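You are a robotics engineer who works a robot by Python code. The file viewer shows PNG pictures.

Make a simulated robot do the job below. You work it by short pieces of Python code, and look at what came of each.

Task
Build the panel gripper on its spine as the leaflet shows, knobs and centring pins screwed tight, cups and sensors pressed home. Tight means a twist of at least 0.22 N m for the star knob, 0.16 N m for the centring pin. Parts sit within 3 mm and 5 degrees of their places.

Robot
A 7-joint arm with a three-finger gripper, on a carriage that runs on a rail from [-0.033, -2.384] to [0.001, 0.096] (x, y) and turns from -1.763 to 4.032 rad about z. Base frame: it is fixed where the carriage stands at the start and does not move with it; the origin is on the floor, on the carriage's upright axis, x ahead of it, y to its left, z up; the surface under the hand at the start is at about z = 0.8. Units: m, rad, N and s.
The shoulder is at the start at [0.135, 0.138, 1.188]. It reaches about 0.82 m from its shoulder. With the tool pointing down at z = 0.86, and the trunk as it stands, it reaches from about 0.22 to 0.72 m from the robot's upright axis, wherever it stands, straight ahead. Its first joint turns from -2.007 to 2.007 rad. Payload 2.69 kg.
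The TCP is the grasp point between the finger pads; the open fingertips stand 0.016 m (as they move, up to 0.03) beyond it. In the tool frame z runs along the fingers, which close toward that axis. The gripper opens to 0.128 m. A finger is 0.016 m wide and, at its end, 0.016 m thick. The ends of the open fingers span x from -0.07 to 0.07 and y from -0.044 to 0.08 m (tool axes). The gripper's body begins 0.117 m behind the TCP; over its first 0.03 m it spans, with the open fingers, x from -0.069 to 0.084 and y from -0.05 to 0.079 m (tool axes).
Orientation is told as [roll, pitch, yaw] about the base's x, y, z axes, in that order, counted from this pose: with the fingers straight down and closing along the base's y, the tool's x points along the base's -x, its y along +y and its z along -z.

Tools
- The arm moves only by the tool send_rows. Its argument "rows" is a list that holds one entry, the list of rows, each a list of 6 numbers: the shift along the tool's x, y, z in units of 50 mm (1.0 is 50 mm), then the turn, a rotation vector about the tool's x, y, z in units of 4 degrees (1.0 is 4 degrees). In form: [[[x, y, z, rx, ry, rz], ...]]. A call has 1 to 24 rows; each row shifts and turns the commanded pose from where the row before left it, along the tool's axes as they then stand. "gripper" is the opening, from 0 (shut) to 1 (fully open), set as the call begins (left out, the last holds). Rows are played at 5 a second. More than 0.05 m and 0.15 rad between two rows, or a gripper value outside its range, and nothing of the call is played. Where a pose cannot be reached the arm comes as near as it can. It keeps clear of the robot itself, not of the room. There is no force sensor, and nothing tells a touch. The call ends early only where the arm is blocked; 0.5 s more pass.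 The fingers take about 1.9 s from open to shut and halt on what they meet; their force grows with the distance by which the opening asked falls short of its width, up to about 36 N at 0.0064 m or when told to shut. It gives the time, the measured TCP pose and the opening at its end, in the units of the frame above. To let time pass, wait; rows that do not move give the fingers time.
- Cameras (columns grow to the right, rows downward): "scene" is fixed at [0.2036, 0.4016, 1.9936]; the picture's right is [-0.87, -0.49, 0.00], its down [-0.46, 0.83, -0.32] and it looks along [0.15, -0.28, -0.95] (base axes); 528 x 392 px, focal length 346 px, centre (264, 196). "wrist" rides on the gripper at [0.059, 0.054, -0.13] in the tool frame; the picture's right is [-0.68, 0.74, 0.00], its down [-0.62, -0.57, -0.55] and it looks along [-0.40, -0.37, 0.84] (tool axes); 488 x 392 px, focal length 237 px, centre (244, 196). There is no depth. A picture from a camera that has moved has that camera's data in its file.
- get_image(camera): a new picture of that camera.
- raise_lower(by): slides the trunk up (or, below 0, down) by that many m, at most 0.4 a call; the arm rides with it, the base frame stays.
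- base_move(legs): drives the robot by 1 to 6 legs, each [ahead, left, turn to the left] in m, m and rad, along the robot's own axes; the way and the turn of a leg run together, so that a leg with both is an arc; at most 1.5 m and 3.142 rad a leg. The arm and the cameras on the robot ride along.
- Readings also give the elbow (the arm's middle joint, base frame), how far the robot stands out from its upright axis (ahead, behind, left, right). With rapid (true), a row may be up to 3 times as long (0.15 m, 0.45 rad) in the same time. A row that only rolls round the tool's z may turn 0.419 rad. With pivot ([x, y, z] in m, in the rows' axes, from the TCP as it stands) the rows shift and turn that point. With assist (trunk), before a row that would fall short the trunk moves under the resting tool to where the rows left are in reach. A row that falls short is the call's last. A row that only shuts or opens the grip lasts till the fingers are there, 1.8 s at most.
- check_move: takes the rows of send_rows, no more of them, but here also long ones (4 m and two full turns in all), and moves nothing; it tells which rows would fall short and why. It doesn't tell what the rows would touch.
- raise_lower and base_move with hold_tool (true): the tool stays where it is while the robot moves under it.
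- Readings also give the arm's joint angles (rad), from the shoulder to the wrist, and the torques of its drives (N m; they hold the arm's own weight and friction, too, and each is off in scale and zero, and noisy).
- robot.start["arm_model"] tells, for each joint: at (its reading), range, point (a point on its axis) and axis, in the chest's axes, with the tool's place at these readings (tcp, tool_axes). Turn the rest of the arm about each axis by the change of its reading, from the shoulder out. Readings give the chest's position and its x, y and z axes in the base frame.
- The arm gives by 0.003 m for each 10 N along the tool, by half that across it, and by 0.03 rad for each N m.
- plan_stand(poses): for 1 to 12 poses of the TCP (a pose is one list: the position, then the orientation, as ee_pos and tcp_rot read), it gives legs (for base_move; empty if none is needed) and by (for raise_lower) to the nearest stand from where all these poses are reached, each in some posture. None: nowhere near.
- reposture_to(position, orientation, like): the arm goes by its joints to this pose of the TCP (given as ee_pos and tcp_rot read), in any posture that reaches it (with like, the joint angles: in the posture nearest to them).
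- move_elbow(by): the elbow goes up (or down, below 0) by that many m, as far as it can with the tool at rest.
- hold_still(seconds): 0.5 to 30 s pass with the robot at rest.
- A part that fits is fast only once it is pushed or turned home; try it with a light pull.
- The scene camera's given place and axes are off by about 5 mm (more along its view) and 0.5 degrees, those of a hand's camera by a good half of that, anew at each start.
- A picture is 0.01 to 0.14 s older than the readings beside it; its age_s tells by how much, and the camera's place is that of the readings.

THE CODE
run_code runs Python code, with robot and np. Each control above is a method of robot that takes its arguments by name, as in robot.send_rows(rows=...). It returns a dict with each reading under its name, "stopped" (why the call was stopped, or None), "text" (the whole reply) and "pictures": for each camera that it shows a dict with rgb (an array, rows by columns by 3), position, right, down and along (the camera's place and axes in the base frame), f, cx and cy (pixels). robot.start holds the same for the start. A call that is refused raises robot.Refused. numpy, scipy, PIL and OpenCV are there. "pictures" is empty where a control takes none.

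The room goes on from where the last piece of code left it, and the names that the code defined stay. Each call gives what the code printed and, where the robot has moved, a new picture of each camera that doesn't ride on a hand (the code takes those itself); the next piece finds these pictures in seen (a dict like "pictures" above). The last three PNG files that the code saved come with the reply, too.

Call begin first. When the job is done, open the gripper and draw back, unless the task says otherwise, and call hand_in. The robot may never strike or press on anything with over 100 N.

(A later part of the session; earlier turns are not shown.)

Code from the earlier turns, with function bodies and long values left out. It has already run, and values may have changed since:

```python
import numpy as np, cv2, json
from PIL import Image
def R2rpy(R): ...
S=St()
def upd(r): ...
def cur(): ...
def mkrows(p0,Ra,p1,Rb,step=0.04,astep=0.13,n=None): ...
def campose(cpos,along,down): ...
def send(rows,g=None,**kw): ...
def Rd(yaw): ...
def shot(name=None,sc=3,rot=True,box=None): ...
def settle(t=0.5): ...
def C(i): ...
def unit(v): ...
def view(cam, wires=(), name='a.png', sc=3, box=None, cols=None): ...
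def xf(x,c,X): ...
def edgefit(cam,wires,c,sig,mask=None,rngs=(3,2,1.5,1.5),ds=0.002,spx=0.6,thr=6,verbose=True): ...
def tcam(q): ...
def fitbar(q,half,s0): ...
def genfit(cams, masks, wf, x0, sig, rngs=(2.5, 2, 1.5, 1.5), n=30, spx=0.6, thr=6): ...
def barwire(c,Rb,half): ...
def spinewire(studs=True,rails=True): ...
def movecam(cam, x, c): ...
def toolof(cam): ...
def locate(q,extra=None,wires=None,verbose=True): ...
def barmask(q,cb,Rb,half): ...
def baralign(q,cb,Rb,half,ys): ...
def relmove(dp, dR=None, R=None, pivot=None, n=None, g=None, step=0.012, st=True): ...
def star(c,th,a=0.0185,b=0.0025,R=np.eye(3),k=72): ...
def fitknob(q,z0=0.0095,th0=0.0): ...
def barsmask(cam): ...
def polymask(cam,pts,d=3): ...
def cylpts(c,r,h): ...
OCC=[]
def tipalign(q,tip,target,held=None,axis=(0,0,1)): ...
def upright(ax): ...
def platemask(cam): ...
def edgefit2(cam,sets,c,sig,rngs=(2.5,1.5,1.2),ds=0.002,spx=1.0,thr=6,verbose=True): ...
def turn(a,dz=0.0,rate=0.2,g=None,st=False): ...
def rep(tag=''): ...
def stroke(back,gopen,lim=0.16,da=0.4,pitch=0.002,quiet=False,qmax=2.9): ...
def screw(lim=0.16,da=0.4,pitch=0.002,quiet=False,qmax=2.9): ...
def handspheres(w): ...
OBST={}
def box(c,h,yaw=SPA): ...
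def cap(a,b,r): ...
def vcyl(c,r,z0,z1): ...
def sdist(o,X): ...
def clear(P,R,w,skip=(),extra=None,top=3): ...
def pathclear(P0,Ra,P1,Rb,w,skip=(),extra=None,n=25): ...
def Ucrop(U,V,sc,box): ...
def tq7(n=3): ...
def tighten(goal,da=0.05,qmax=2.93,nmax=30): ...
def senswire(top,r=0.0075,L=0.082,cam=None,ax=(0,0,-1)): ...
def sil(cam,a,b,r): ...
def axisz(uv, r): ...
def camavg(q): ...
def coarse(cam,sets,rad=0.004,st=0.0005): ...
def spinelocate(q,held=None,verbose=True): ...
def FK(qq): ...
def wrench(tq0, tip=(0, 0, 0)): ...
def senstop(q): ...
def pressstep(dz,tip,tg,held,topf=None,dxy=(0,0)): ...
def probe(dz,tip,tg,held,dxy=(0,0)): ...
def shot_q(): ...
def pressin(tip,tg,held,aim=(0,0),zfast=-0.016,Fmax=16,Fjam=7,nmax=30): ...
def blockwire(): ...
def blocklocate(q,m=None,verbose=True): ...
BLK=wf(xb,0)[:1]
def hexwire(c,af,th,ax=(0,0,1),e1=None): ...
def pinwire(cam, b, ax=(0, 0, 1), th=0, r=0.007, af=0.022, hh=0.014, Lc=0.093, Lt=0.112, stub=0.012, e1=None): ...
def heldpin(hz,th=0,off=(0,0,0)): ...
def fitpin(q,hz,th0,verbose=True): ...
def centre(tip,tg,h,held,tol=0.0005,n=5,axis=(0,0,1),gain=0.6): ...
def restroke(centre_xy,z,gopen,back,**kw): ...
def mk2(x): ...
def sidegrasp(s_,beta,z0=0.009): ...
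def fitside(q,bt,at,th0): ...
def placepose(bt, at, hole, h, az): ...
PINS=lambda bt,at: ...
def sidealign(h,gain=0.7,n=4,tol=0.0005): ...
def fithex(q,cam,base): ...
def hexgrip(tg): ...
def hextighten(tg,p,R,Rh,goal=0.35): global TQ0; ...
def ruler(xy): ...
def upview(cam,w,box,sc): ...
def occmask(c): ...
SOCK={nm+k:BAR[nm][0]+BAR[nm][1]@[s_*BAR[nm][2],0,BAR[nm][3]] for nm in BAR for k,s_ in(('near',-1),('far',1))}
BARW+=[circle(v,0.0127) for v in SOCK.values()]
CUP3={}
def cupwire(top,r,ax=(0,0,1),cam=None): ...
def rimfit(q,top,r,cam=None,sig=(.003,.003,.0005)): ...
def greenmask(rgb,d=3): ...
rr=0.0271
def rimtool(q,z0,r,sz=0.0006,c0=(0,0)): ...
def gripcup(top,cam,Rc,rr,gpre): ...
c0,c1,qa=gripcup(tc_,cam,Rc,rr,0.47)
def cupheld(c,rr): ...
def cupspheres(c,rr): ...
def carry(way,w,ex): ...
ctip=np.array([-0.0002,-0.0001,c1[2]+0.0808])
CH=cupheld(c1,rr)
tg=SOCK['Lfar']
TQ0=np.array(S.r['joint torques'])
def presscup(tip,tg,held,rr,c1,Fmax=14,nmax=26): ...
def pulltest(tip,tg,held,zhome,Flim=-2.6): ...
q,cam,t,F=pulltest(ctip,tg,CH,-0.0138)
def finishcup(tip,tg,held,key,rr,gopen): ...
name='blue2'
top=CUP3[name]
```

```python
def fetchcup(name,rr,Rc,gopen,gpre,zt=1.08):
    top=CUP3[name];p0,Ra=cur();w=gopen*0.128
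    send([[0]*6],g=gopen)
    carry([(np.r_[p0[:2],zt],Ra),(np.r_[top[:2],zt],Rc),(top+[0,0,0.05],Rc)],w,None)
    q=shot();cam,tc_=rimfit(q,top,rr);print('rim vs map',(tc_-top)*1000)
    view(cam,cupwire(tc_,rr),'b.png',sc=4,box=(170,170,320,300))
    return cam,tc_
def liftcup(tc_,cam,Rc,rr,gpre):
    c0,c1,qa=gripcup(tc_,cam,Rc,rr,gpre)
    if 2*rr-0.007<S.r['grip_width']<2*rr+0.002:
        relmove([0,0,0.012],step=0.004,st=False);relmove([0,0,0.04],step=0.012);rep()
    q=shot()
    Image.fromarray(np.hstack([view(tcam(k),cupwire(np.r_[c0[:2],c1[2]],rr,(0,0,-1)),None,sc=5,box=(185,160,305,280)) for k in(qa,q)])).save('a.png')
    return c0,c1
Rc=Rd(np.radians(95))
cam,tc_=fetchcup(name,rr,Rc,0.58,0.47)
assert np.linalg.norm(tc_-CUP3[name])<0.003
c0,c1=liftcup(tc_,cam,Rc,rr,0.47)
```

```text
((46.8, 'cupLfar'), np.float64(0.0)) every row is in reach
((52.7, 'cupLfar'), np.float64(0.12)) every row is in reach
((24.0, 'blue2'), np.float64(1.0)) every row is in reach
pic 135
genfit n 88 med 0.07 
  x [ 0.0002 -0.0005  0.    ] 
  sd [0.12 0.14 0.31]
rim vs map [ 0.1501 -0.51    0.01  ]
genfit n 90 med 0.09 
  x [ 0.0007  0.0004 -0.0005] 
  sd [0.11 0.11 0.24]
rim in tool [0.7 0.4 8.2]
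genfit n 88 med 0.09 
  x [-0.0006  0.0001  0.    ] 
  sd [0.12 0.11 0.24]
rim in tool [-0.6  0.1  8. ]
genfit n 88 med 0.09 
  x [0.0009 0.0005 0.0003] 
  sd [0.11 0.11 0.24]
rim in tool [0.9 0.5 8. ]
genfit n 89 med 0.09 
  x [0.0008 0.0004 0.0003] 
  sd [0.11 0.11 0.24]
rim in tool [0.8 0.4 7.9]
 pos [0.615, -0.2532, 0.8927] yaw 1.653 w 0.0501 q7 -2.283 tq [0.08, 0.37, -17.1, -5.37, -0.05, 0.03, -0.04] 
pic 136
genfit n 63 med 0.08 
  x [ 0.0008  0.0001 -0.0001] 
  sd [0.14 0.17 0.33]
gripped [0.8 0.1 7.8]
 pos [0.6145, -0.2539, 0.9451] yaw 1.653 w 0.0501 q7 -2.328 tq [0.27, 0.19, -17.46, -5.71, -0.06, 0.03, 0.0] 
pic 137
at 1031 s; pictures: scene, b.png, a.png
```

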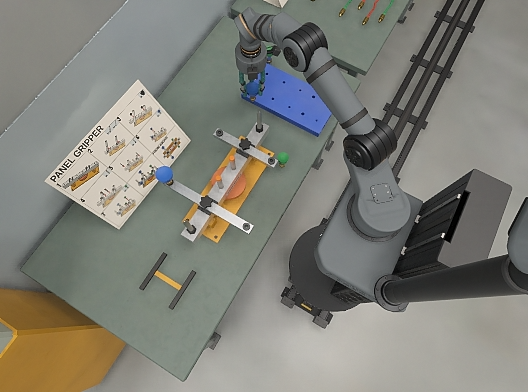

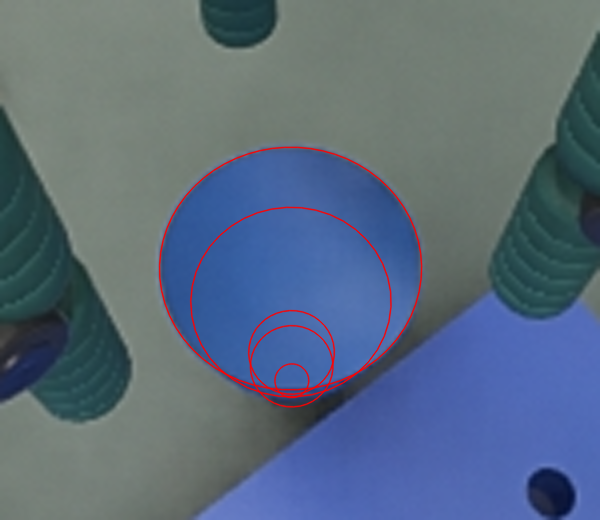

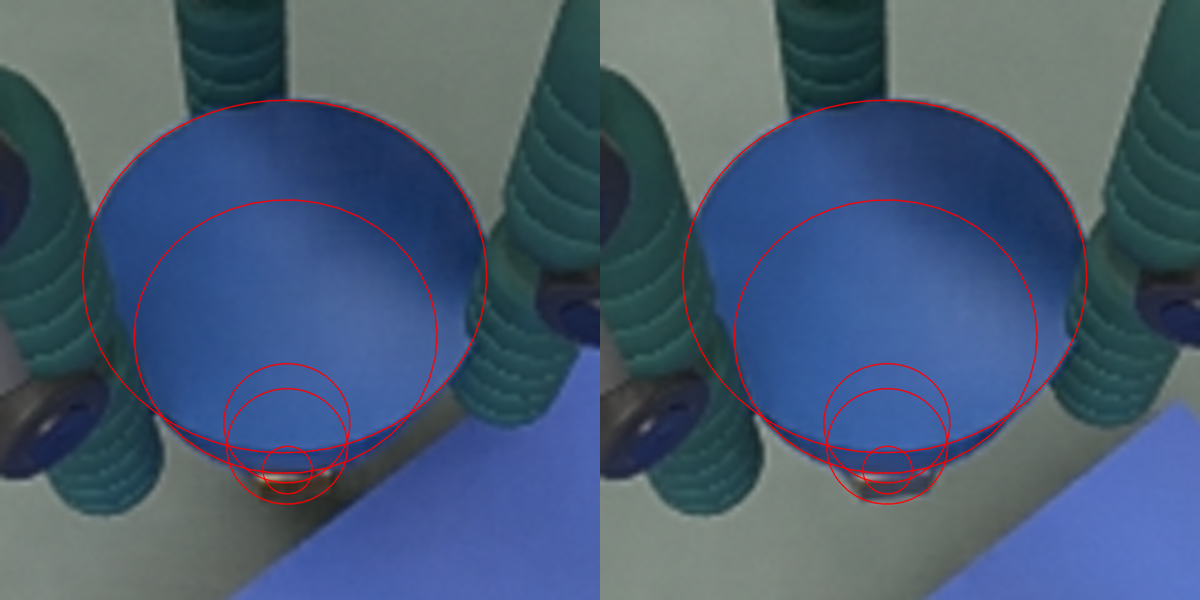

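```python
del OBST[name]
ctip=np.array([c0[0],c0[1],c1[2]+0.0808]);CH=cupheld(c1,rr);tg=SOCK['Lnear'];Rq=Rd(0.4)
p0,Ra=cur()
carry([(np.r_[p0[:2],1.13],Ra),(np.r_[tg[:2],1.13],Rq),(tg+[0,0,ctip[2]+0.016],Rq)],0.05,cupspheres(c1,rr))
q,cam,t,ax=centre(ctip,tg,0.004,CH)
view(cam,BARW+spinewire()+[t],'b.png',sc=2,box=(60,50,420,330));
assert np.linalg.norm((t-tg)[:2])<0.0013
TQ0=np.array(S.r['joint torques'])
q,cam,t,F=presscup(ctip,tg,CH,rr,c1)
view(cam,[],'a.png',sc=4,box=(175,150,315,285));
```

```text
((31.3, 'block'), np.float64(0.0)) every row is in reach
((28.2, 'pinR'), np.float64(0.29)) every row is in reach
((16.7, 'barL'), np.float64(1.0)) every row is in reach
  fix [ 0.1 -0.7 -0.2  0.  -0.2 -0.1]
tip rel. target mm [-1.9  1.1 15. ] tilt deg [0.03 0.02] q7 0.332 tq [0.08, 0.35, -8.56, -4.82, -0.03, -0.01, 0.02]
  fix [-0.9 -1.   0.2 -0.3 -0.   0.2]
tip rel. target mm [-0.7  0.2  5. ] tilt deg [0.02 0.03] q7 0.342 tq [0.13, 0.17, -9.07, -4.58, -0.03, -0.04, -0.01]
  fix [-0.1 -1.1  0.1 -0.4 -0.1  0.5]
tip rel. target mm [-0.1 -0.6  3.7] tilt deg [0.01 0.01] q7 0.34 tq [-0.13, 0.44, -8.76, -4.71, 0.03, 0.01, -0.04]
  fix [ 0.2 -1.   0.8 -0.8 -0.2  0.7]
tip rel. target mm [ 0.6 -0.   3.5] tilt deg [ 0.05 -0.  ] q7 0.339 tq [0.31, 0.33, -8.92, -4.55, -0.02, -0.02, -0.03]
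  fix [ 0.2 -1.   0.8 -0.9 -0.1  0.8]
tip rel. target mm [ 0.6 -0.   3.6] tilt deg [ 0.05 -0.  ] q7 0.339 tq [0.27, 0.36, -8.77, -4.4, -0.03, -0.01, -0.04]
  fix [-0.6 -1.4  0.2  0.1 -0.  -0.1]
tip rel. target mm [ 0.  -0.5  4.6] tilt deg [-0.05  0.03] q7 0.339 tq [0.1, 0.24, -8.55, -4.64, -0.03, -0.03, 0.01]
  dz-2.0 tip [-0.  -0.4  2.6] Fz now -0.0 F [ 0.3  0.8 -0.5] M [-0.33  0.02] 
  dz-2.0 tip [ 0.1 -0.4  0.9] Fz now -0.2 F [ 0.1  1.  -1.1] M [-0.39 -0.02] 
  dz-2.0 tip [ 0.1 -0.3 -1.1] Fz now -0.5 F [-0.1  0.5 -0.4] M [-0.2 -0.1] 
  dz-2.0 tip [-0.   0.2 -3. ] Fz now -0.2 F [ 1.6  0.2 -0.2] M [-0.25  0.3 ] 
  dz-2.0 tip [-0.1  0.1 -4.6] Fz now -0.4 F [2.3 1.1 0. ] M [-0.36  0.37] 
  dz-2.0 tip [-0.   0.1 -6.6] Fz now 0.1 F [ 1.1  1.3 -1.2] M [-0.42  0.16] 
  dz-1.0 tip [ 0.   0.1 -7.7] Fz now -0.4 F [ 0.6  0.7 -1.3] M [-0.19  0.04] 
  dz-1.0 tip [ 0.1  0.  -8.8] Fz now -0.2 F [ 1.  1. -0.] M [-0.23  0.11] 
  dz-1.0 tip [  0.2   0.2 -10.1] Fz now -0.2 F [ 0.7  1.4 -1.1] M [-0.46  0.09] 
  dz-1.0 tip [  0.1   0.1 -11.2] Fz now -0.6 F [ 0.6  1.5 -2. ] M [-0.55  0.06] 
  dz-1.0 tip [  0.2   0.1 -11.5] Fz now -0.5 F [ 3.1  2.3 -0.8] M [-0.54  0.65] 
  dz-1.0 tip [  0.1  -0.2 -12.6] Fz now -0.6 F [ 1.9  1.4 -1.3] M [-0.49  0.33] 
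  dz-1.0 tip [  0.4   0.  -14.4] Fz now 1.1 F [ 3.4 -0.4 -0.4] M [-0.31  0.46] 
  dz-1.0 tip [  0.4   0.  -14.4] Fz now 3.2 F [ 3.3 -0.7  2.7] M [-0.37  0.55] 
  dz-1.0 tip [  0.4   0.1 -14.4] Fz now 7.4 F [2.3 0.8 5. ] M [-0.42  0.66] 
  dz-1.0 tip [  0.3   0.1 -14.4] Fz now 8.6 F [3.7 1.4 7.7] M [-0.58  0.66] 
  dz-1.0 tip [  0.3   0.1 -14.4] Fz now 13.3 F [ 3.7  1.  11. ] M [-0.54  0.5 ] 
  dz-1.0 tip [  0.4   0.1 -14.4] Fz now 10.8 F [ 3.6  0.4 10.8] M [-0.31  0.58] 
  dz-1.0 tip [  0.3   0.1 -14.4] Fz now 18.6 F [ 4.1  1.  16.1] M [-0.65  0.65] 
genfit n 45 med 0.14 
  x [ 0.0014  0.0005 -0.0009] 
  sd [0.2  0.21 0.4 ]
rim in tool [1.4 0.5 6.9] rim z 0.9976148301196293
at 1063 s; pictures: scene, b.png, a.png
```

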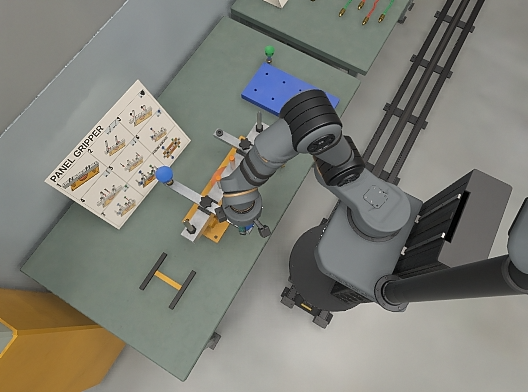

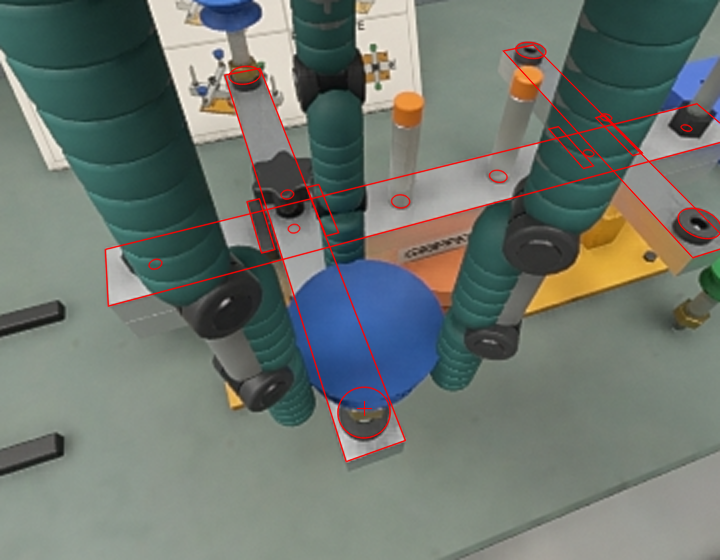

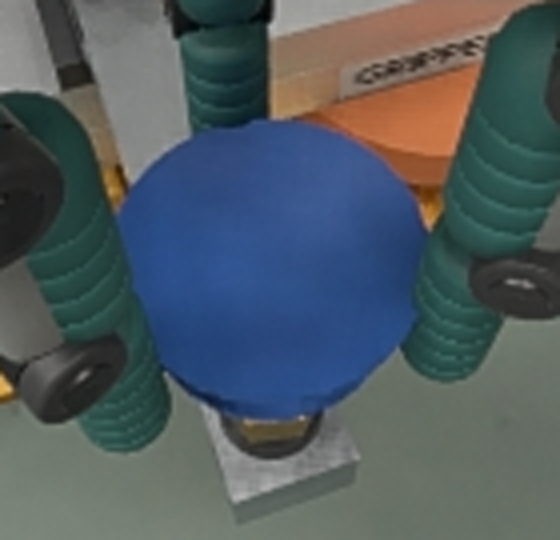

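```python
q,cam,t,F=pulltest(ctip,tg,CH,-0.0144,-2.5)
assert (t-tg)[2]<-0.0134
finishcup(ctip,tg,CH,'Lnear',rr,0.56)
name='green1';top=CUP3[name]
print([(yw,clear(top+[0,0,0.008],Rd(np.radians(yw)),0.056,skip=(name,),top=1)[0]) for yw in range(-60,120,10)])
```

```text
dz+2.0 tip [  0.3   0.1 -14.4] Fz now 8.8 F [ 3.2  0.6 11.9] M [-0.38  0.45] 
  dz+2.0 tip [  0.4   0.1 -14.4] Fz now 4.6 F [2.2 2.8 5.7] M [-0.6   0.35] 
  dz+1.0 tip [  0.3   0.1 -14.4] Fz now 0.1 F [3.3 2.2 2.8] M [-0.6   0.49] 
  dz+1.0 tip [  0.4   0.1 -14.4] Fz now -2.3 F [ 3.6  2.4 -0.9] M [-0.59  0.49] 
  dz+0.5 tip [  0.3   0.1 -14.4] Fz now -5.8 F [ 3.8  2.4 -3.1] M [-0.51  0.59] 
  dz-3.0 tip [  0.4   0.1 -14.4] Fz now 7.2 F [4.2 2.1 4.8] M [-0.57  0.61] 
  dz+0.8 tip [  0.3  -0.  -14.4] Fz now 5.4 F [3.6 1.9 5.4] M [-0.59  0.44] 
[(-60, (1.5, 'barR')), (-50, (-4.4, 'barR')), (-40, (-9.5, 'barR')), (-30, (-13.6, 'barR')), (-20, (-16.7, 'barR')), (-10, (-16.5, 'barR')), (0, (-9.1, 'barR')), (10, (-1.9, 'barR')), (20, (4.7, 'barR')), (30, (10.4, 'barR')), (40, (14.2, 'barR')), (50, (7.9, 'barR')), (60, (1.5, 'barR')), (70, (-4.4, 'barR')), (80, (-9.5, 'barR')), (90, (-13.6, 'barR')), (100, (-16.7, 'barR')), (110, (-16.5, 'barR'))]
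at 1072 s; pictures: scene
```

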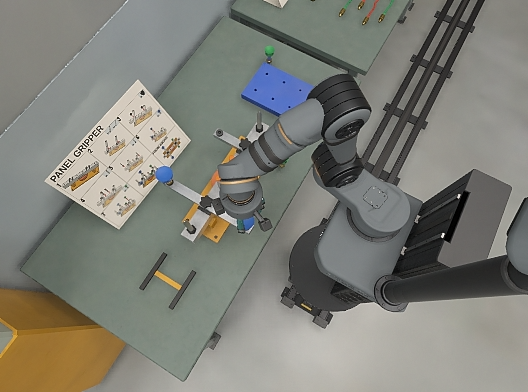

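```python
CUPCOL='g';rr=0.0201;Rc=Rd(np.radians(38))
cam,tc_=fetchcup(name,rr,Rc,0.44,0.36,zt=1.08)
print(pathclear(*cur(),tc_+[0,0,0.008],Rc,0.056,skip=(name,)))
```

```text
((43.5, 'cupLnear'), np.float64(0.0)) every row is in reach
((50.5, 'cupLnear'), np.float64(0.04)) every row is in reach
((17.8, 'barR'), np.float64(1.0)) every row is in reach
pic 138
genfit n 78 med 0.14 
  x [ 0.0005 -0.0001 -0.0002] 
  sd [0.2  0.09 0.39]
rim vs map [ 0.5058 -0.0917 -0.1838]
((12.9, 'barR'), np.float64(0.17))
at 1079 s; pictures: scene, b.png
```

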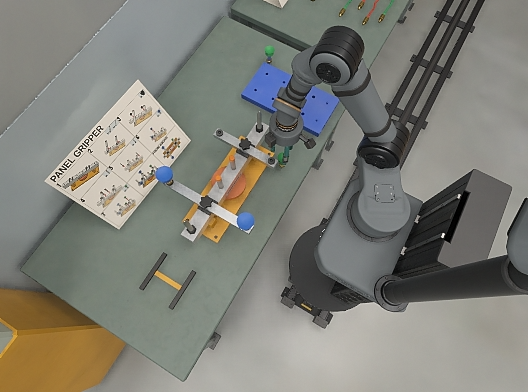

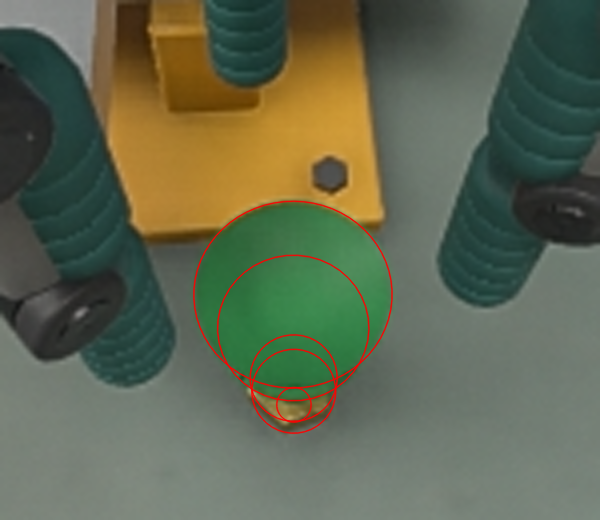

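```python
c0,c1=liftcup(tc_,cam,Rc,rr,0.36);print(c0,c1)
```

```text
genfit n 79 med 0.14 
  x [-0.0013  0.      0.0002] 
  sd [0.17 0.15 0.35]
rim in tool [-1.3  0.  10.5]
genfit n 83 med 0.16 
  x [-0.0001  0.0002  0.0001] 
  sd [0.16 0.14 0.34]
rim in tool [-0.1  0.2  9.3]
 pos [0.3938, -0.0904, 0.896] yaw 0.663 w 0.037 q7 -0.627 tq [0.4, 0.24, -10.83, -1.99, -0.01, -0.01, -0.03] 
pic 139
genfit n 33 med 0.21 
  x [-0.0001  0.0004  0.0001] 
  sd [0.33 0.35 0.71]
gripped [-0.1  0.4  9.4]
 pos [0.3924, -0.0896, 0.9463] yaw 0.663 w 0.037 q7 -0.675 tq [0.23, 0.29, -9.87, -2.83, -0.01, -0.04, 0.01] 
pic 140
[-0.0001  0.0002  0.0093] [-0.0001  0.0004  0.0094]
at 1087 s; pictures: scene, a.png
```

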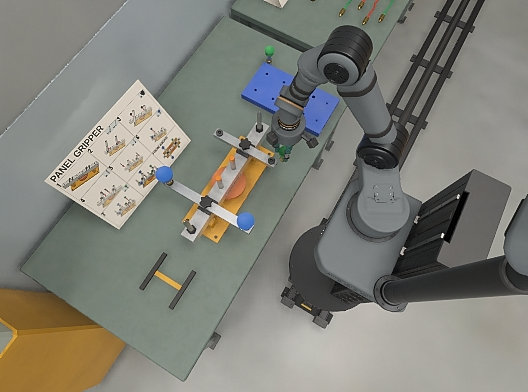

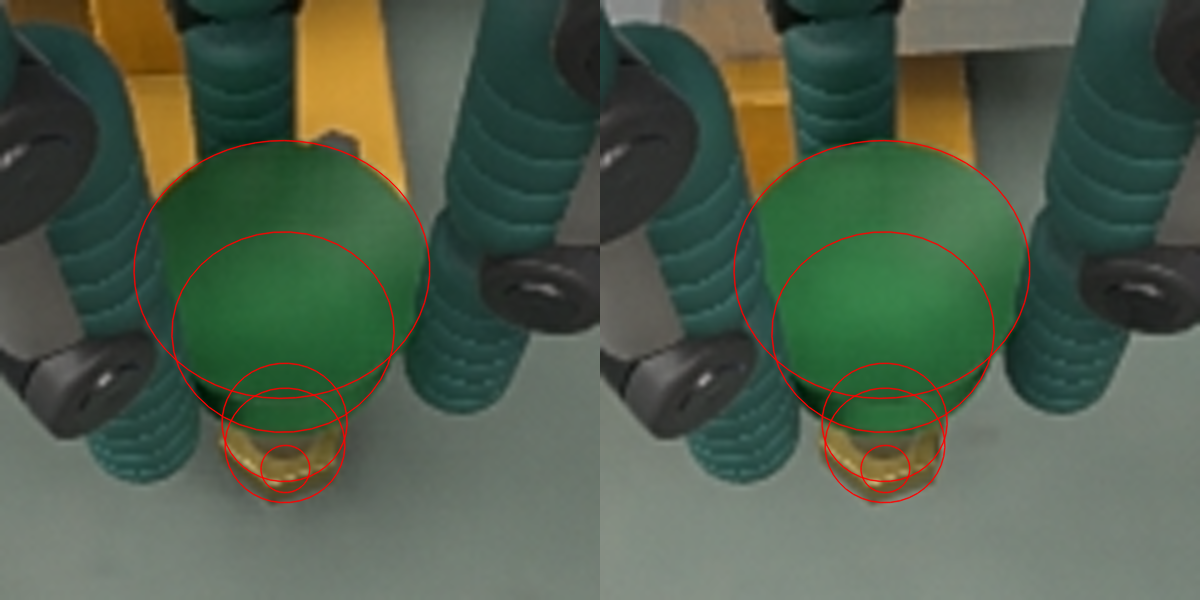

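```python
del OBST[name]
ctip=np.array([c0[0],c0[1],c1[2]+0.0808]);CH=cupheld(c1,rr);tg=SOCK['Rnear'];Rq=Rd(1.2)
p0,Ra=cur()
carry([(np.r_[p0[:2],1.05],Ra),(np.r_[tg[:2],1.05],Rq),(tg+[0,0,ctip[2]+0.014],Rq)],0.037,cupspheres(c1,rr))
q,cam,t,ax=centre(ctip,tg,0.004,CH,n=4)
view(cam,BARW+spinewire()+[t],'b.png',sc=2,box=(60,50,420,330));
assert np.linalg.norm((t-tg)[:2])<0.0013
TQ0=np.array(S.r['joint torques'])
q,cam,t,F=presscup(ctip,tg,CH,rr,c1)
view(cam,[],'a.png',sc=4,box=(175,150,315,285));
```

```text
((15.6, 'barR'), np.float64(0.0)) every row is in reach
((30.2, 'barR'), np.float64(1.0)) every row is in reach
((14.4, 'barR'), np.float64(1.0)) every row is in reach
  fix [-0.1 -1.2  0.5  0.1 -0.1  0.3]
tip rel. target mm [-0.6  1.5 13.1] tilt deg [-0.41  0.17] q7 -1.199 tq [0.3, 0.25, -8.92, -4.77, -0.03, -0.05, 0.01]
  fix [ 0.5 -1.2  1.1 -0.4 -0.1  1.2]
tip rel. target mm [-0.1  0.9  4.4] tilt deg [-0.17 -0.31] q7 -1.173 tq [0.21, 0.25, -8.9, -4.68, -0.05, 0.06, -0.02]
  fix [ 0.1 -0.8  0.5 -0.3 -0.2  1.4]
tip rel. target mm [0.3 0.2 3.9] tilt deg [ 0.25 -0.02] q7 -1.176 tq [0.25, 0.31, -9.03, -4.7, 0.02, -0.05, -0.06]
  dz-2.0 tip [0.4 0.2 1.5] Fz now 0.2 F [ 0.1 -0.   0.3] M [ 0.16 -0.07] 
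  dz-2.0 tip [ 0.3  0.2 -0.5] Fz now 1.2 F [-0.2 -0.1  0.3] M [ 0.22 -0.18] 
  dz-2.0 tip [ 0.4  0.1 -2.8] Fz now 0.9 F [ 0.4 -0.5 -0.3] M [0.27 0.03] 
  dz-2.0 tip [ 0.2 -0.  -4. ] Fz now 0.5 F [ 1.7  0.1 -0.2] M [0.26 0.33] 
  dz-2.0 tip [ 0.3 -0.3 -6.9] Fz now 0.7 F [ 1.2  0.2 -1.4] M [0.09 0.32] 
  dz-1.0 tip [ 0.3 -0.3 -6.9] Fz now -1.1 F [ 0.3 -0.1  0.1] M [0.23 0.1 ] 
  dz-1.0 tip [ 0.5 -0.4 -8. ] Fz now 0.5 F [1.8 0.8 0.5] M [0.08 0.16] 
  dz-1.0 tip [ 0.3 -0.3 -8.9] Fz now 1.3 F [ 1.3  0.5 -0. ] M [0.07 0.15] 
  dz-1.0 tip [  0.4  -0.3 -10.2] Fz now -0.4 F [ 1.2 -0.2 -0.6] M [0.21 0.28] 
  dz-1.0 tip [  0.3  -0.2 -11.3] Fz now 0.8 F [ 0.9  0.  -0.4] M [0.17 0.23] 
  dz-1.0 tip [  0.4   0.1 -12.5] Fz now 0.2 F [ 0.8 -0.7  0.2] M [0.04 0.03] 
  dz-1.0 tip [  0.4   0.1 -13.9] Fz now 1.1 F [ 0.6 -0.1 -0.5] M [0.14 0.16] 
  dz-1.0 tip [  0.4   0.1 -13.8] Fz now -0.7 F [ 0.6 -0.3  0. ] M [0.19 0.15] 
  dz-1.0 tip [  0.7   0.1 -14.5] Fz now 2.3 F [4.6 0.4 3.5] M [-0.06  1.2 ] 
  dz-1.0 tip [  0.7   0.  -14.6] Fz now 7.3 F [2.6 0.6 6.3] M [0.08 0.47] 
  dz-1.0 tip [  0.7   0.  -14.6] Fz now 11.2 F [2.6 0.5 8.5] M [0.12 0.49] 
  dz-1.0 tip [  0.7   0.  -14.6] Fz now 13.2 F [ 2.9  0.1 11.1] M [0.07 0.66] 
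  dz-1.0 tip [  0.8   0.  -14.6] Fz now 16.2 F [ 2.8  0.1 13.6] M [0.14 0.61] 
  dz-1.0 tip [  0.8   0.  -14.6] Fz now 18.9 F [ 2.5 -0.2 16.4] M [0.11 0.55] 
genfit n 36 med 0.13 
  x [ 0.0008  0.0012 -0.0014] 
  sd [0.26 0.33 0.66]
rim in tool [0.8 1.2 8. ] rim z 0.9976155147608352
at 1112 s; pictures: scene, b.png, a.png
```

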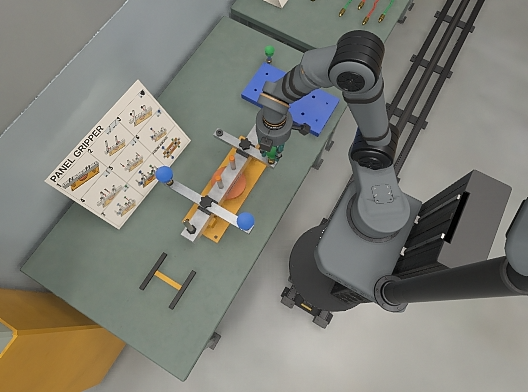

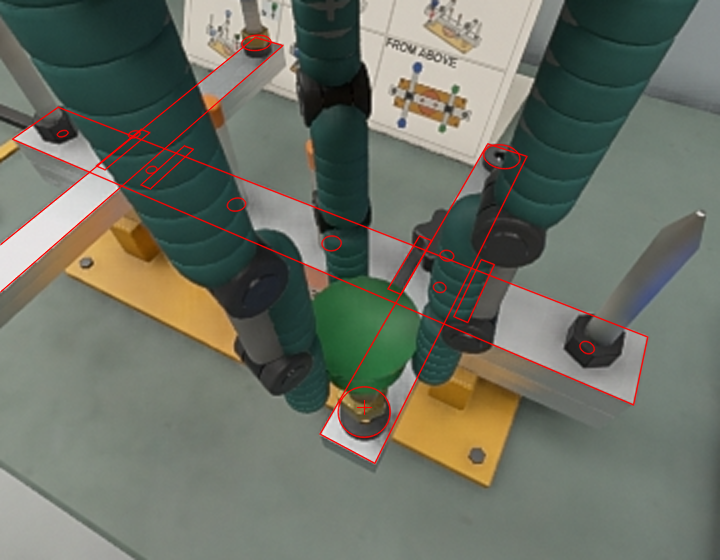

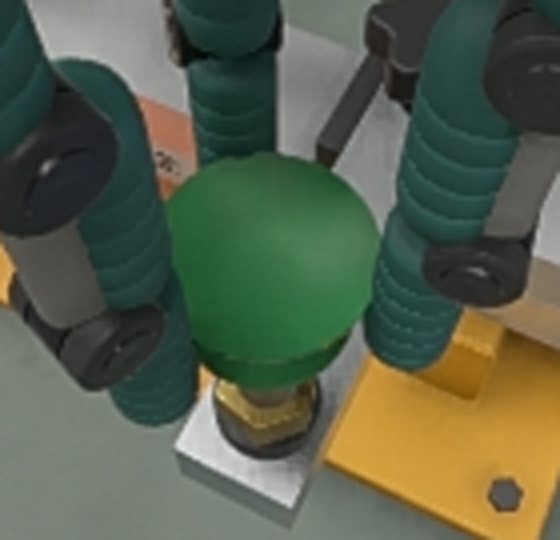

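```python
q,cam,t,F=pulltest(ctip,tg,CH,-0.0146,-2.3)
assert (t-tg)[2]<-0.0136
finishcup(ctip,tg,CH,'Rnear',rr,0.45)
carry([([0.45,-0.05,1.12],Rd(0.9))],0.058,None)
r=upd(robot.base_move(legs=[[0,-0.33,0]]));print(r['text'])
name='green2';top=CUP3[name]
carry([(np.r_[top[:2]+[-0.05,0.03],1.0],Rd(0.74))],0.058,None)
send([[0]*6],g=0.6);settle();qg1=shot();cg1=blocklocate(qg1)
view(cg1,cupwire(top,rr)+BLK,'a.png',sc=3,box=(100,100,400,330));
```

```text
dz+2.0 tip [  0.8   0.  -14.6] Fz now 9.2 F [ 2.7  0.  11.3] M [0.1  0.67] 
  dz+2.0 tip [  0.8   0.1 -14.6] Fz now 3.6 F [2.2 0.5 5.6] M [0.11 0.36] 
  dz+1.0 tip [  0.9  -0.  -14.7] Fz now 0.8 F [2.4 0.9 3.3] M [-0.05  0.33] 
  dz+1.0 tip [  0.9  -0.  -14.7] Fz now -1.5 F [ 3.   0.9 -0.2] M [0.16 0.38] 
  dz+0.5 tip [  0.8  -0.  -14.5] Fz now -4.5 F [ 4.3 -0.4 -2.1] M [0.24 0.67] 
  dz+0.5 tip [  0.9   0.  -14.5] Fz now -2.1 F [ 3.9 -0.6 -1.7] M [0.19 0.42] 
  dz+0.5 tip [  0.9  -0.  -14.6] Fz now -7.4 F [ 3.3  1.4 -5.1] M [-0.07  0.38] 
  dz-3.0 tip [  0.9  -0.1 -14.6] Fz now 4.2 F [3.2 1.  2.7] M [0.09 0.46] 
  dz+0.8 tip [  0.9  -0.1 -14.6] Fz now 3.0 F [3.2 0.7 3.3] M [0.13 0.54] 
((49.0, 'cupRnear'), np.float64(0.0)) every row is in reach
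t: 1126.6
ee_pos: [0.4473, -0.3761, 1.1206]
tcp_rot: [-0.002, -0.003, 0.892]
grip_width: 0.0581
joint angles: [0.915, -1.056, 0.15, 1.944, -0.339, 1.225, -1.089]
joint torques: [0.32, 0.01, -8.9, -5.58, 0.09, -0.08, -0.08]
elbow: [0.228, -0.4036, 1.49]
trunk travel left (down, up): [-0.825, 0.165]
robot x, y, heading: [-0.0074, -0.2882, -0.002]
stands out: [0.521, 0.219, 0.599, 2.304]
chest position: [-0.0044, -0.2934, 1.2077]
chest axes: [[1.0, -0.0002, 0.0002], [0.0002, 1.0, 0.0005], [-0.0002, -0.0005, 1.0]]
((85.1, 'green2'), np.float64(1.0)) every row is in reach
pic 141
  fix [-1.   1.6  0.3  0.  -0.1  0.6]
at 1131 s; pictures: scene, a.png
```

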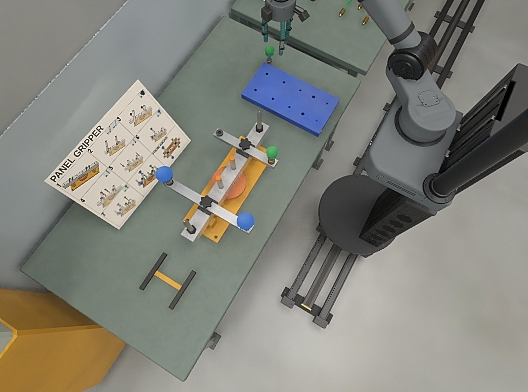

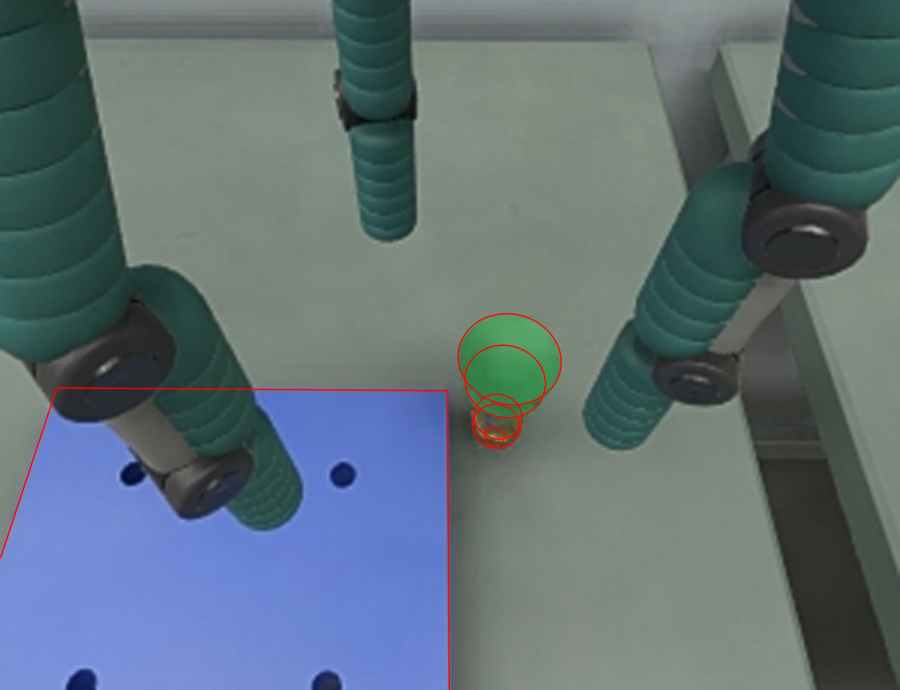

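```python
CUP3[name][2]=0.8846
Rc=Rd(np.radians(40))
cam,tc_=fetchcup(name,rr,Rc,0.46,0.36,zt=1.0)
assert np.linalg.norm(tc_-CUP3[name])<0.004
c0,c1=liftcup(tc_,cam,Rc,rr,0.36);print(c0,c1)
```

```text
((85.3, 'green2'), np.float64(0.0)) every row is in reach
((82.4, 'green2'), np.float64(0.33)) every row is in reach
((22.8, 'green2'), np.float64(1.0)) every row is in reach
pic 142
genfit n 83 med 0.14 
  x [-0.0016  0.0004  0.0001] 
  sd [0.21 0.09 0.39]
rim vs map [-1.6433  0.3919  0.1406]
genfit n 77 med 0.13 
  x [-0.0004 -0.0013 -0.    ] 
  sd [0.17 0.15 0.33]
rim in tool [-0.4 -1.3  8. ]
genfit n 70 med 0.09 
  x [ 0.0003 -0.      0.0003] 
  sd [0.18 0.16 0.33]
rim in tool [ 0.3 -0.   7. ]
 pos [0.667, -0.4761, 0.892] yaw 0.699 w 0.037 q7 -1.196 tq [0.32, 0.48, -17.9, -5.62, -0.06, -0.06, -0.01] 
pic 143
genfit n 32 med 0.1 
  x [ 0.0004  0.0005 -0.    ] 
  sd [0.26 0.35 0.7 ]
gripped [0.4 0.5 7. ]
 pos [0.6671, -0.4776, 0.9439] yaw 0.701 w 0.037 q7 -1.23 tq [0.05, 0.34, -17.7, -6.1, -0.08, 0.05, 0.02] 
pic 144
[ 0.0003 -0.      0.007 ] [0.0004 0.0005 0.007 ]
at 1143 s; pictures: scene, b.png, a.png
```

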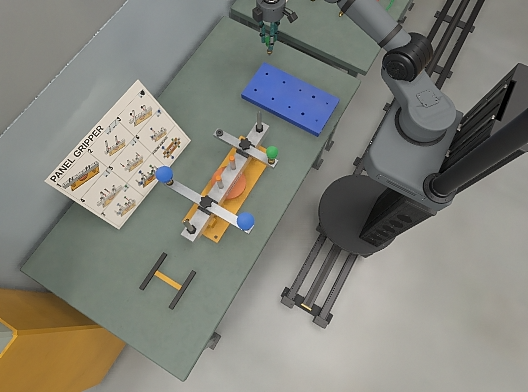

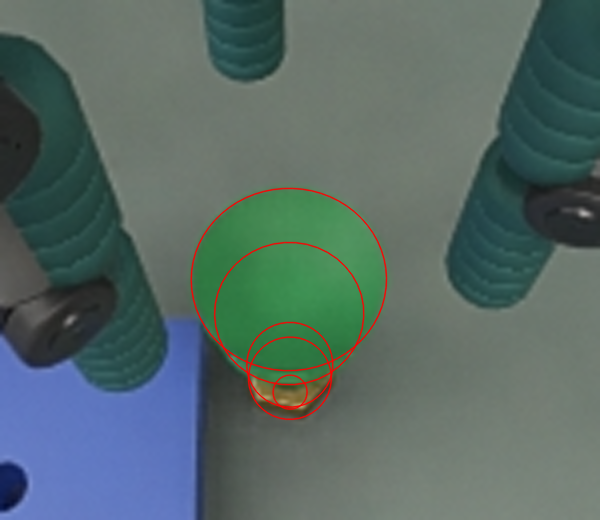

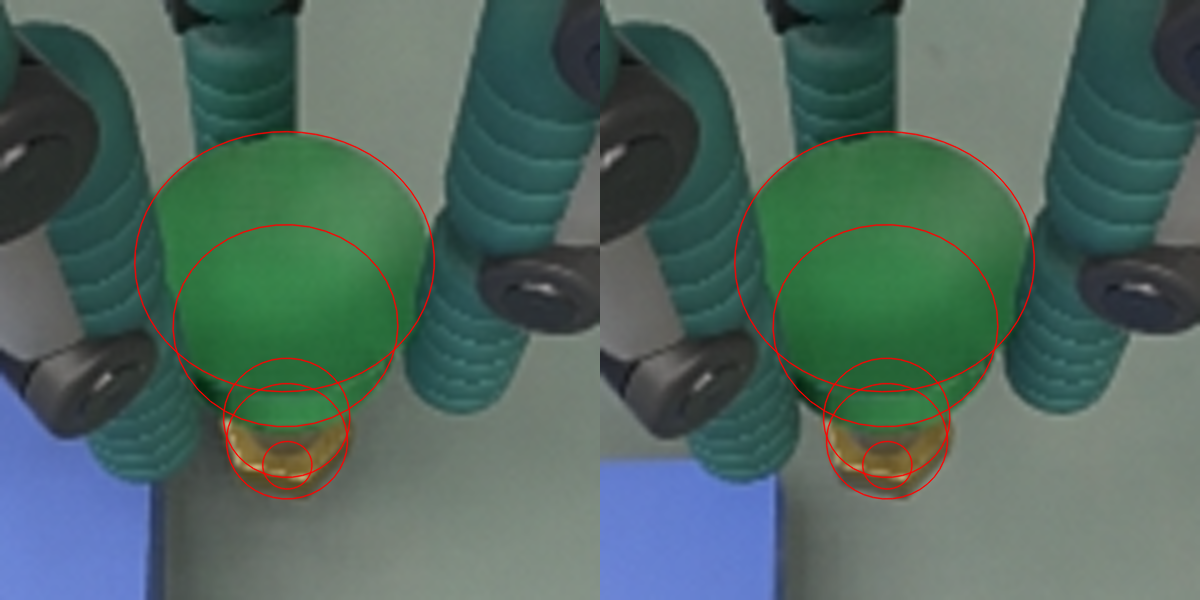

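```python
del OBST[name]
ctip=np.array([c0[0],c0[1],c1[2]+0.0808]);CH=cupheld(c1,rr);tg=SOCK['Rfar'];Rq=Rd(2.0)
p0,Ra=cur()
carry([(np.r_[p0[:2],1.07],Ra),(np.r_[tg[:2],1.07],Rq),(tg+[0,0,ctip[2]+0.014],Rq)],0.037,cupspheres(c1,rr))
q,cam,t,ax=centre(ctip,tg,0.004,CH,n=4)
view(cam,BARW+spinewire()+[t],'b.png',sc=2,box=(60,50,420,330));
assert np.linalg.norm((t-tg)[:2])<0.0013
TQ0=np.array(S.r['joint torques'])
q,cam,t,F=presscup(ctip,tg,CH,rr,c1)
view(cam,[],'a.png',sc=4,box=(175,150,315,285));
```

```text
((33.9, 'block'), np.float64(0.0)) every row is in reach
((52.6, 'barR'), np.float64(1.0)) every row is in reach
((14.1, 'barR'), np.float64(1.0)) every row is in reach
  fix [-0.4 -0.4 -0.2  0.1  0.1  1.2]
tip rel. target mm [-1.9  0.1 14.7] tilt deg [-0.1  -0.12] q7 -1.881 tq [0.38, 0.35, -17.19, -6.33, -0.07, 0.01, -0.02]
  fix [-0.2 -0.2  0.6  0.6  0.1  1.4]
tip rel. target mm [-0.6  0.3  3.5] tilt deg [-0.06 -0.11] q7 -1.868 tq [0.02, 0.58, -17.42, -6.23, -0.04, 0.02, -0.02]
  fix [ 0.3 -0.8  0.5  0.1  0.1  1.5]
tip rel. target mm [-0.5  0.4  4.5] tilt deg [-0.06 -0.15] q7 -1.869 tq [0.26, 0.28, -17.57, -6.11, -0.02, 0.01, -0.02]
  fix [-0.3 -0.4  0.4  0.6  0.3  1. ]
tip rel. target mm [-0.4  0.4  2.9] tilt deg [-0.08 -0.11] q7 -1.868 tq [0.33, 0.24, -17.66, -6.14, -0.04, 0.03, -0.04]
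  fix [ 0.1 -0.6  0.5  0.4  0.1  1.3]
tip rel. target mm [-0.4  0.5  3.9] tilt deg [-0.06 -0.12] q7 -1.869 tq [0.24, 0.32, -17.46, -6.28, -0.07, -0.02, 0.02]
  dz-2.0 tip [ 0.3 -0.4  1.9] Fz now 0.4 F [ 0.1  0.2 -0.6] M [-0.05 -0.09] 
  dz-2.0 tip [-0.7  0.4  0.1] Fz now -0.2 F [ 0.4 -0.3  0.2] M [0.21 0.04] 
  dz-2.0 tip [ 0.1  0.2 -0.9] Fz now 1.6 F [0.8 1.5 1.2] M [-0.23  0.13] 
  dz-2.0 tip [ 0.   0.1 -3.2] Fz now 0.5 F [ 0.1 -0.  -0.8] M [ 0.34 -0.34] 
  dz-2.0 tip [ 0.   0.2 -4.2] Fz now 1.6 F [1.7 1.2 1.3] M [-0.13 -0.04] 
  dz-2.0 tip [ 0.1  0.2 -7.1] Fz now 0.6 F [-0.1  0.1 -0.1] M [ 0.01 -0.05] 
  dz-1.0 tip [ 0.4  0.2 -8.1] Fz now -1.1 F [-0.4 -0.2 -0.4] M [ 0.09 -0.21] 
  dz-1.0 tip [ 0.4  0.2 -9.4] Fz now -0.0 F [ 0.1  0.4 -0.7] M [-0.11 -0.09] 
  dz-1.0 tip [  0.5   0.2 -10.5] Fz now 0.3 F [-0.1  0.1 -0.9] M [-0.   -0.14] 
  dz-1.0 tip [  0.5   0.2 -10.5] Fz now -0.1 F [-0.  -0.1 -0.4] M [ 0.05 -0.06] 
  dz-1.0 tip [  0.4   0.3 -11.7] Fz now 0.3 F [ 0.2  0.2 -0.5] M [-0.08 -0.02] 
  dz-1.0 tip [  0.4   0.4 -13.6] Fz now -2.0 F [ 1.4  1.3 -2.1] M [-0.01 -0.17] 
  dz-1.0 tip [  0.5   0.4 -13.6] Fz now 0.5 F [ 2.1  1.6 -0.5] M [-0.13  0.07] 
  dz-1.0 tip [  0.5   0.4 -13.7] Fz now 2.1 F [2.1 1.6 1.7] M [-0.16  0.04] 
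  dz-1.0 tip [  0.4   0.4 -13.7] Fz now 4.2 F [2.3 1.2 3.4] M [-0.02  0.11] 
  dz-1.0 tip [  0.5   0.4 -13.7] Fz now 5.4 F [2.4 1.6 5.6] M [-0.17  0.13] 
  dz-1.0 tip [  0.5   0.4 -13.7] Fz now 7.5 F [2.3 1.4 7.7] M [-0.19  0.12] 
  dz-1.0 tip [  0.4   0.4 -13.6] Fz now 12.5 F [ 2.7  1.5 11.5] M [-0.27  0.32] 
  dz-1.0 tip [  0.4   0.4 -13.7] Fz now 11.1 F [ 2.6  1.4 10.9] M [-0.15  0.18] 
  dz-1.0 tip [  0.6   0.4 -13.7] Fz now 14.2 F [ 2.9  1.6 13.2] M [-0.28  0.34] 
  dz-1.0 tip [  0.7   0.6 -14. ] Fz now 16.3 F [ 3.2  1.6 14.8] M [-0.39  0.4 ] 
genfit n 34 med 0.14 
  x [ 0.0011  0.0011 -0.0009] 
  sd [0.27 0.34 0.67]
rim in tool [1.1 1.1 6.1] rim z 0.9974339372040851
at 1175 s; pictures: scene, b.png, a.png
```

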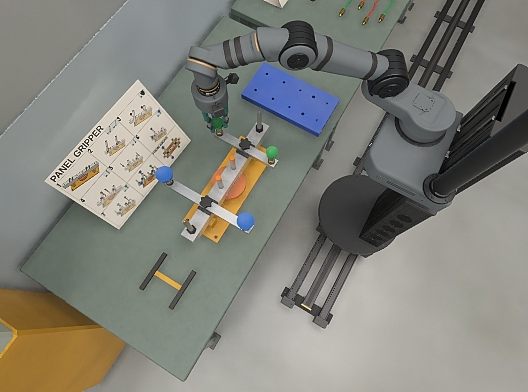

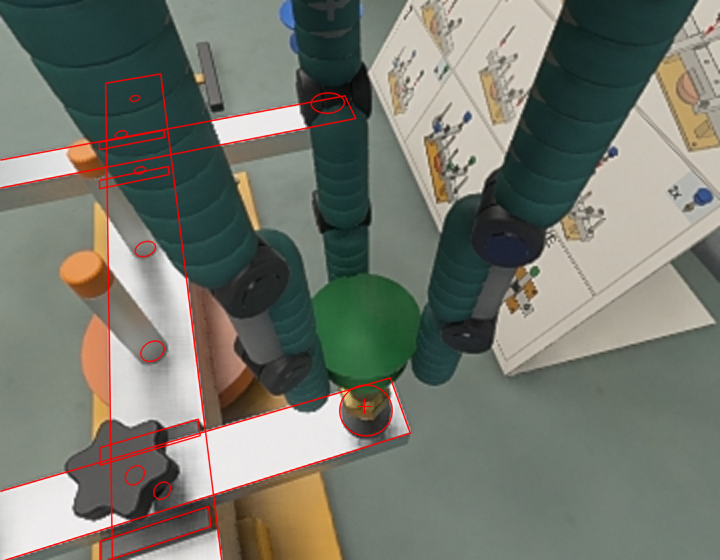

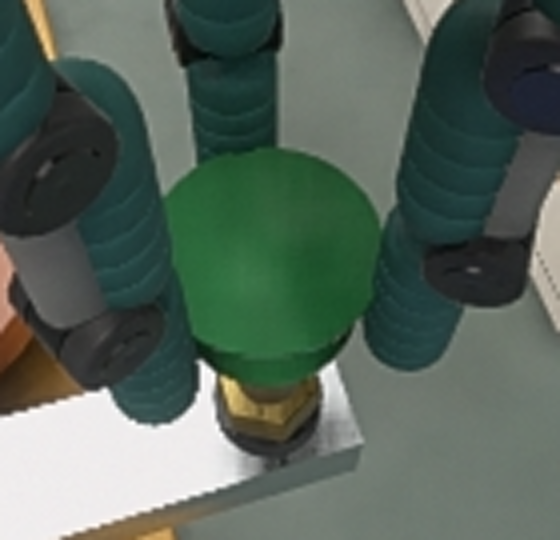

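```python
q,cam,t,F=pulltest(ctip,tg,CH,-0.0137,-2.3)
assert (t-tg)[2]<-0.0127
finishcup(ctip,tg,CH,'Rfar',rr,0.45)
carry([([0.60,-0.06,1.13],Rd(1.2))],0.058,None)
send([[0]*6],g=1.0)
r=upd(robot.base_move(legs=[[0,0.25,0]]));settle()
a_=unit([-0.10,0,-0.17]);
def lookat(tgt,a_,d):
    P,R=campose(np.array(tgt)-d*unit(a_),a_,[0,0,1]);return P,R
for tgt,a_,d in[([0.52,0.08,0.93],[1,0,-0.75],0.33),([0.52,-0.04,0.94],[0,1,-0.45],0.33),([0.52,0.08,0.90],[-1,0,-1.6],0.36)]:
    P,R=lookat(tgt,a_,d);print(P,R2rpy(R),clear(P,R,0.128),pathclear(*cur(),P,R,0.128),robot.check_move(rows=[mkrows(*cur(),P,R,0.1,0.3)])['text'])
```

```text
dz+2.0 tip [  0.7   0.5 -14. ] Fz now 10.8 F [ 2.4  1.3 11. ] M [-0.14  0.08] 
  dz+2.0 tip [  0.7   0.6 -14.1] Fz now 6.4 F [2.6 1.2 7.5] M [-0.12  0.21] 
  dz+2.0 tip [  0.7   0.5 -14. ] Fz now 1.9 F [1.4 1.3 3.8] M [-0.16 -0.17] 
  dz+1.0 tip [  0.7   0.5 -14. ] Fz now 1.0 F [2.3 1.6 2. ] M [-0.15  0.02] 
  dz+1.0 tip [  0.7   0.5 -13.9] Fz now -1.2 F [2.2 1.6 0.4] M [-0.2  0. ] 
  dz+0.5 tip [  0.6   0.5 -14. ] Fz now 0.4 F [1.6 1.  0.6] M [ 0.05 -0.24] 
  dz+0.5 tip [  0.6   0.5 -14. ] Fz now -2.9 F [ 1.4  1.  -1.7] M [-0.02 -0.17] 
  dz+0.5 tip [  0.6   0.5 -14. ] Fz now -2.2 F [ 1.6  1.2 -2.3] M [-0.09 -0.04] 
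  dz+0.5 tip [  0.6   0.4 -13.7] Fz now -4.3 F [-2.  -0.8 -5.9] M [ 0.17 -0.46] 
  dz-3.0 tip [  0.6   0.4 -13.7] Fz now 1.6 F [2.5 1.4 1.8] M [-0.17  0.23] 
  dz+0.8 tip [  0.6   0.3 -13.7] Fz now 1.6 F [ 0.2 -0.1  0.4] M [ 0.08 -0.01] 
((47.2, 'cupRfar'), np.float64(0.0)) every row is in reach
[0.3776 0.0801 1.0318] [-0.2389 -0.2521  0.7731] [(43.3, 'cupLnear'), (48.4, 'cupRnear'), (84.5, 'sensL')] ((29.6, 'cupLnear'), np.float64(0.83)) every row is in reach
[ 0.5199 -0.2012  1.0082] [-0.4061 -0.4061  2.3982] [(11.8, 'pinR'), (96.3, 'spine'), (105.3, 'knobR')] ((11.8, 'pinR'), np.float64(1.0)) would fall short: row 5 (row 5: joint 7 at its end (1 is at the shoulder); short by 0.047 m and 0.14 rad; another posture of the arm reaches the last pose; with assist the robot looks for a place from which the rows are in reach)
[0.632  0.0799 1.0717] [ 0.0155  0.0172 -2.3987] [(61.3, 'cupLfar'), (77.2, 'sensR'), (86.8, 'cupRfar')] ((61.3, 'cupLfar'), np.float64(1.0)) would fall short: row 7, 8, 9 (row 7: joint 7 at its end (1 is at the shoulder); short by 0.013 m and 0.279 rad; another posture of the arm reaches the last pose; with assist the robot looks for a place from which the rows are in reach)
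at 1195 s; pictures: scene
```

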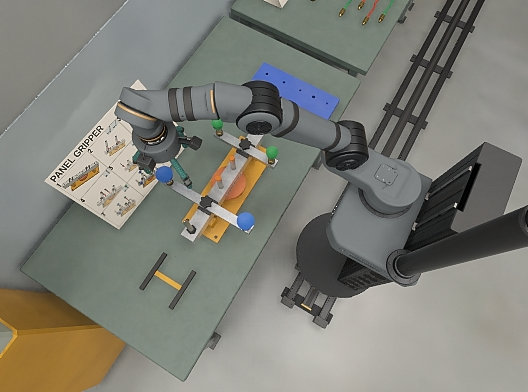

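```python
carry([([0.63,0.08,1.13],Rd(-0.6)),([0.63,0.08,1.13],Rd(-2.4)),([0.65,0.08,1.08],Rd(-2.4))],0.128,None)
qf=shot();cf=spinelocate(qf)
view(cf,[],'a.png',sc=2.5,box=(0,100,488,392))
P,R=lookat([0.52,0.08,0.935],[1,0,-0.72],0.35)
carry([([0.6,0.08,1.14],Rd(-0.8)),([0.40,0.08,1.14],Rd(0.74)),(P,R)],0.128,None)
qv=shot();cv_=spinelocate(qv)
view(cv_,[],'b.png',sc=3)
```

```text
((113.2, 'pinL'), np.float64(0.0)) every row is in reach
((117.1, 'cupLfar'), np.float64(1.0)) every row is in reach
((67.5, 'cupLfar'), np.float64(1.0)) every row is in reach
pic 145
  fix [ 0.6 -0.7  0.7  0.3  0.1  0.9]
((68.8, 'cupLfar'), np.float64(0.0)) every row is in reach
((127.9, 'cupRfar'), np.float64(0.0)) every row is in reach
((56.0, 'cupLnear'), np.float64(1.0)) every row is in reach
pic 146
  fix [-1.5 -1.5 -0.4  0.1 -0.  -0.2]
at 1212 s; pictures: scene, a.png, b.png
```

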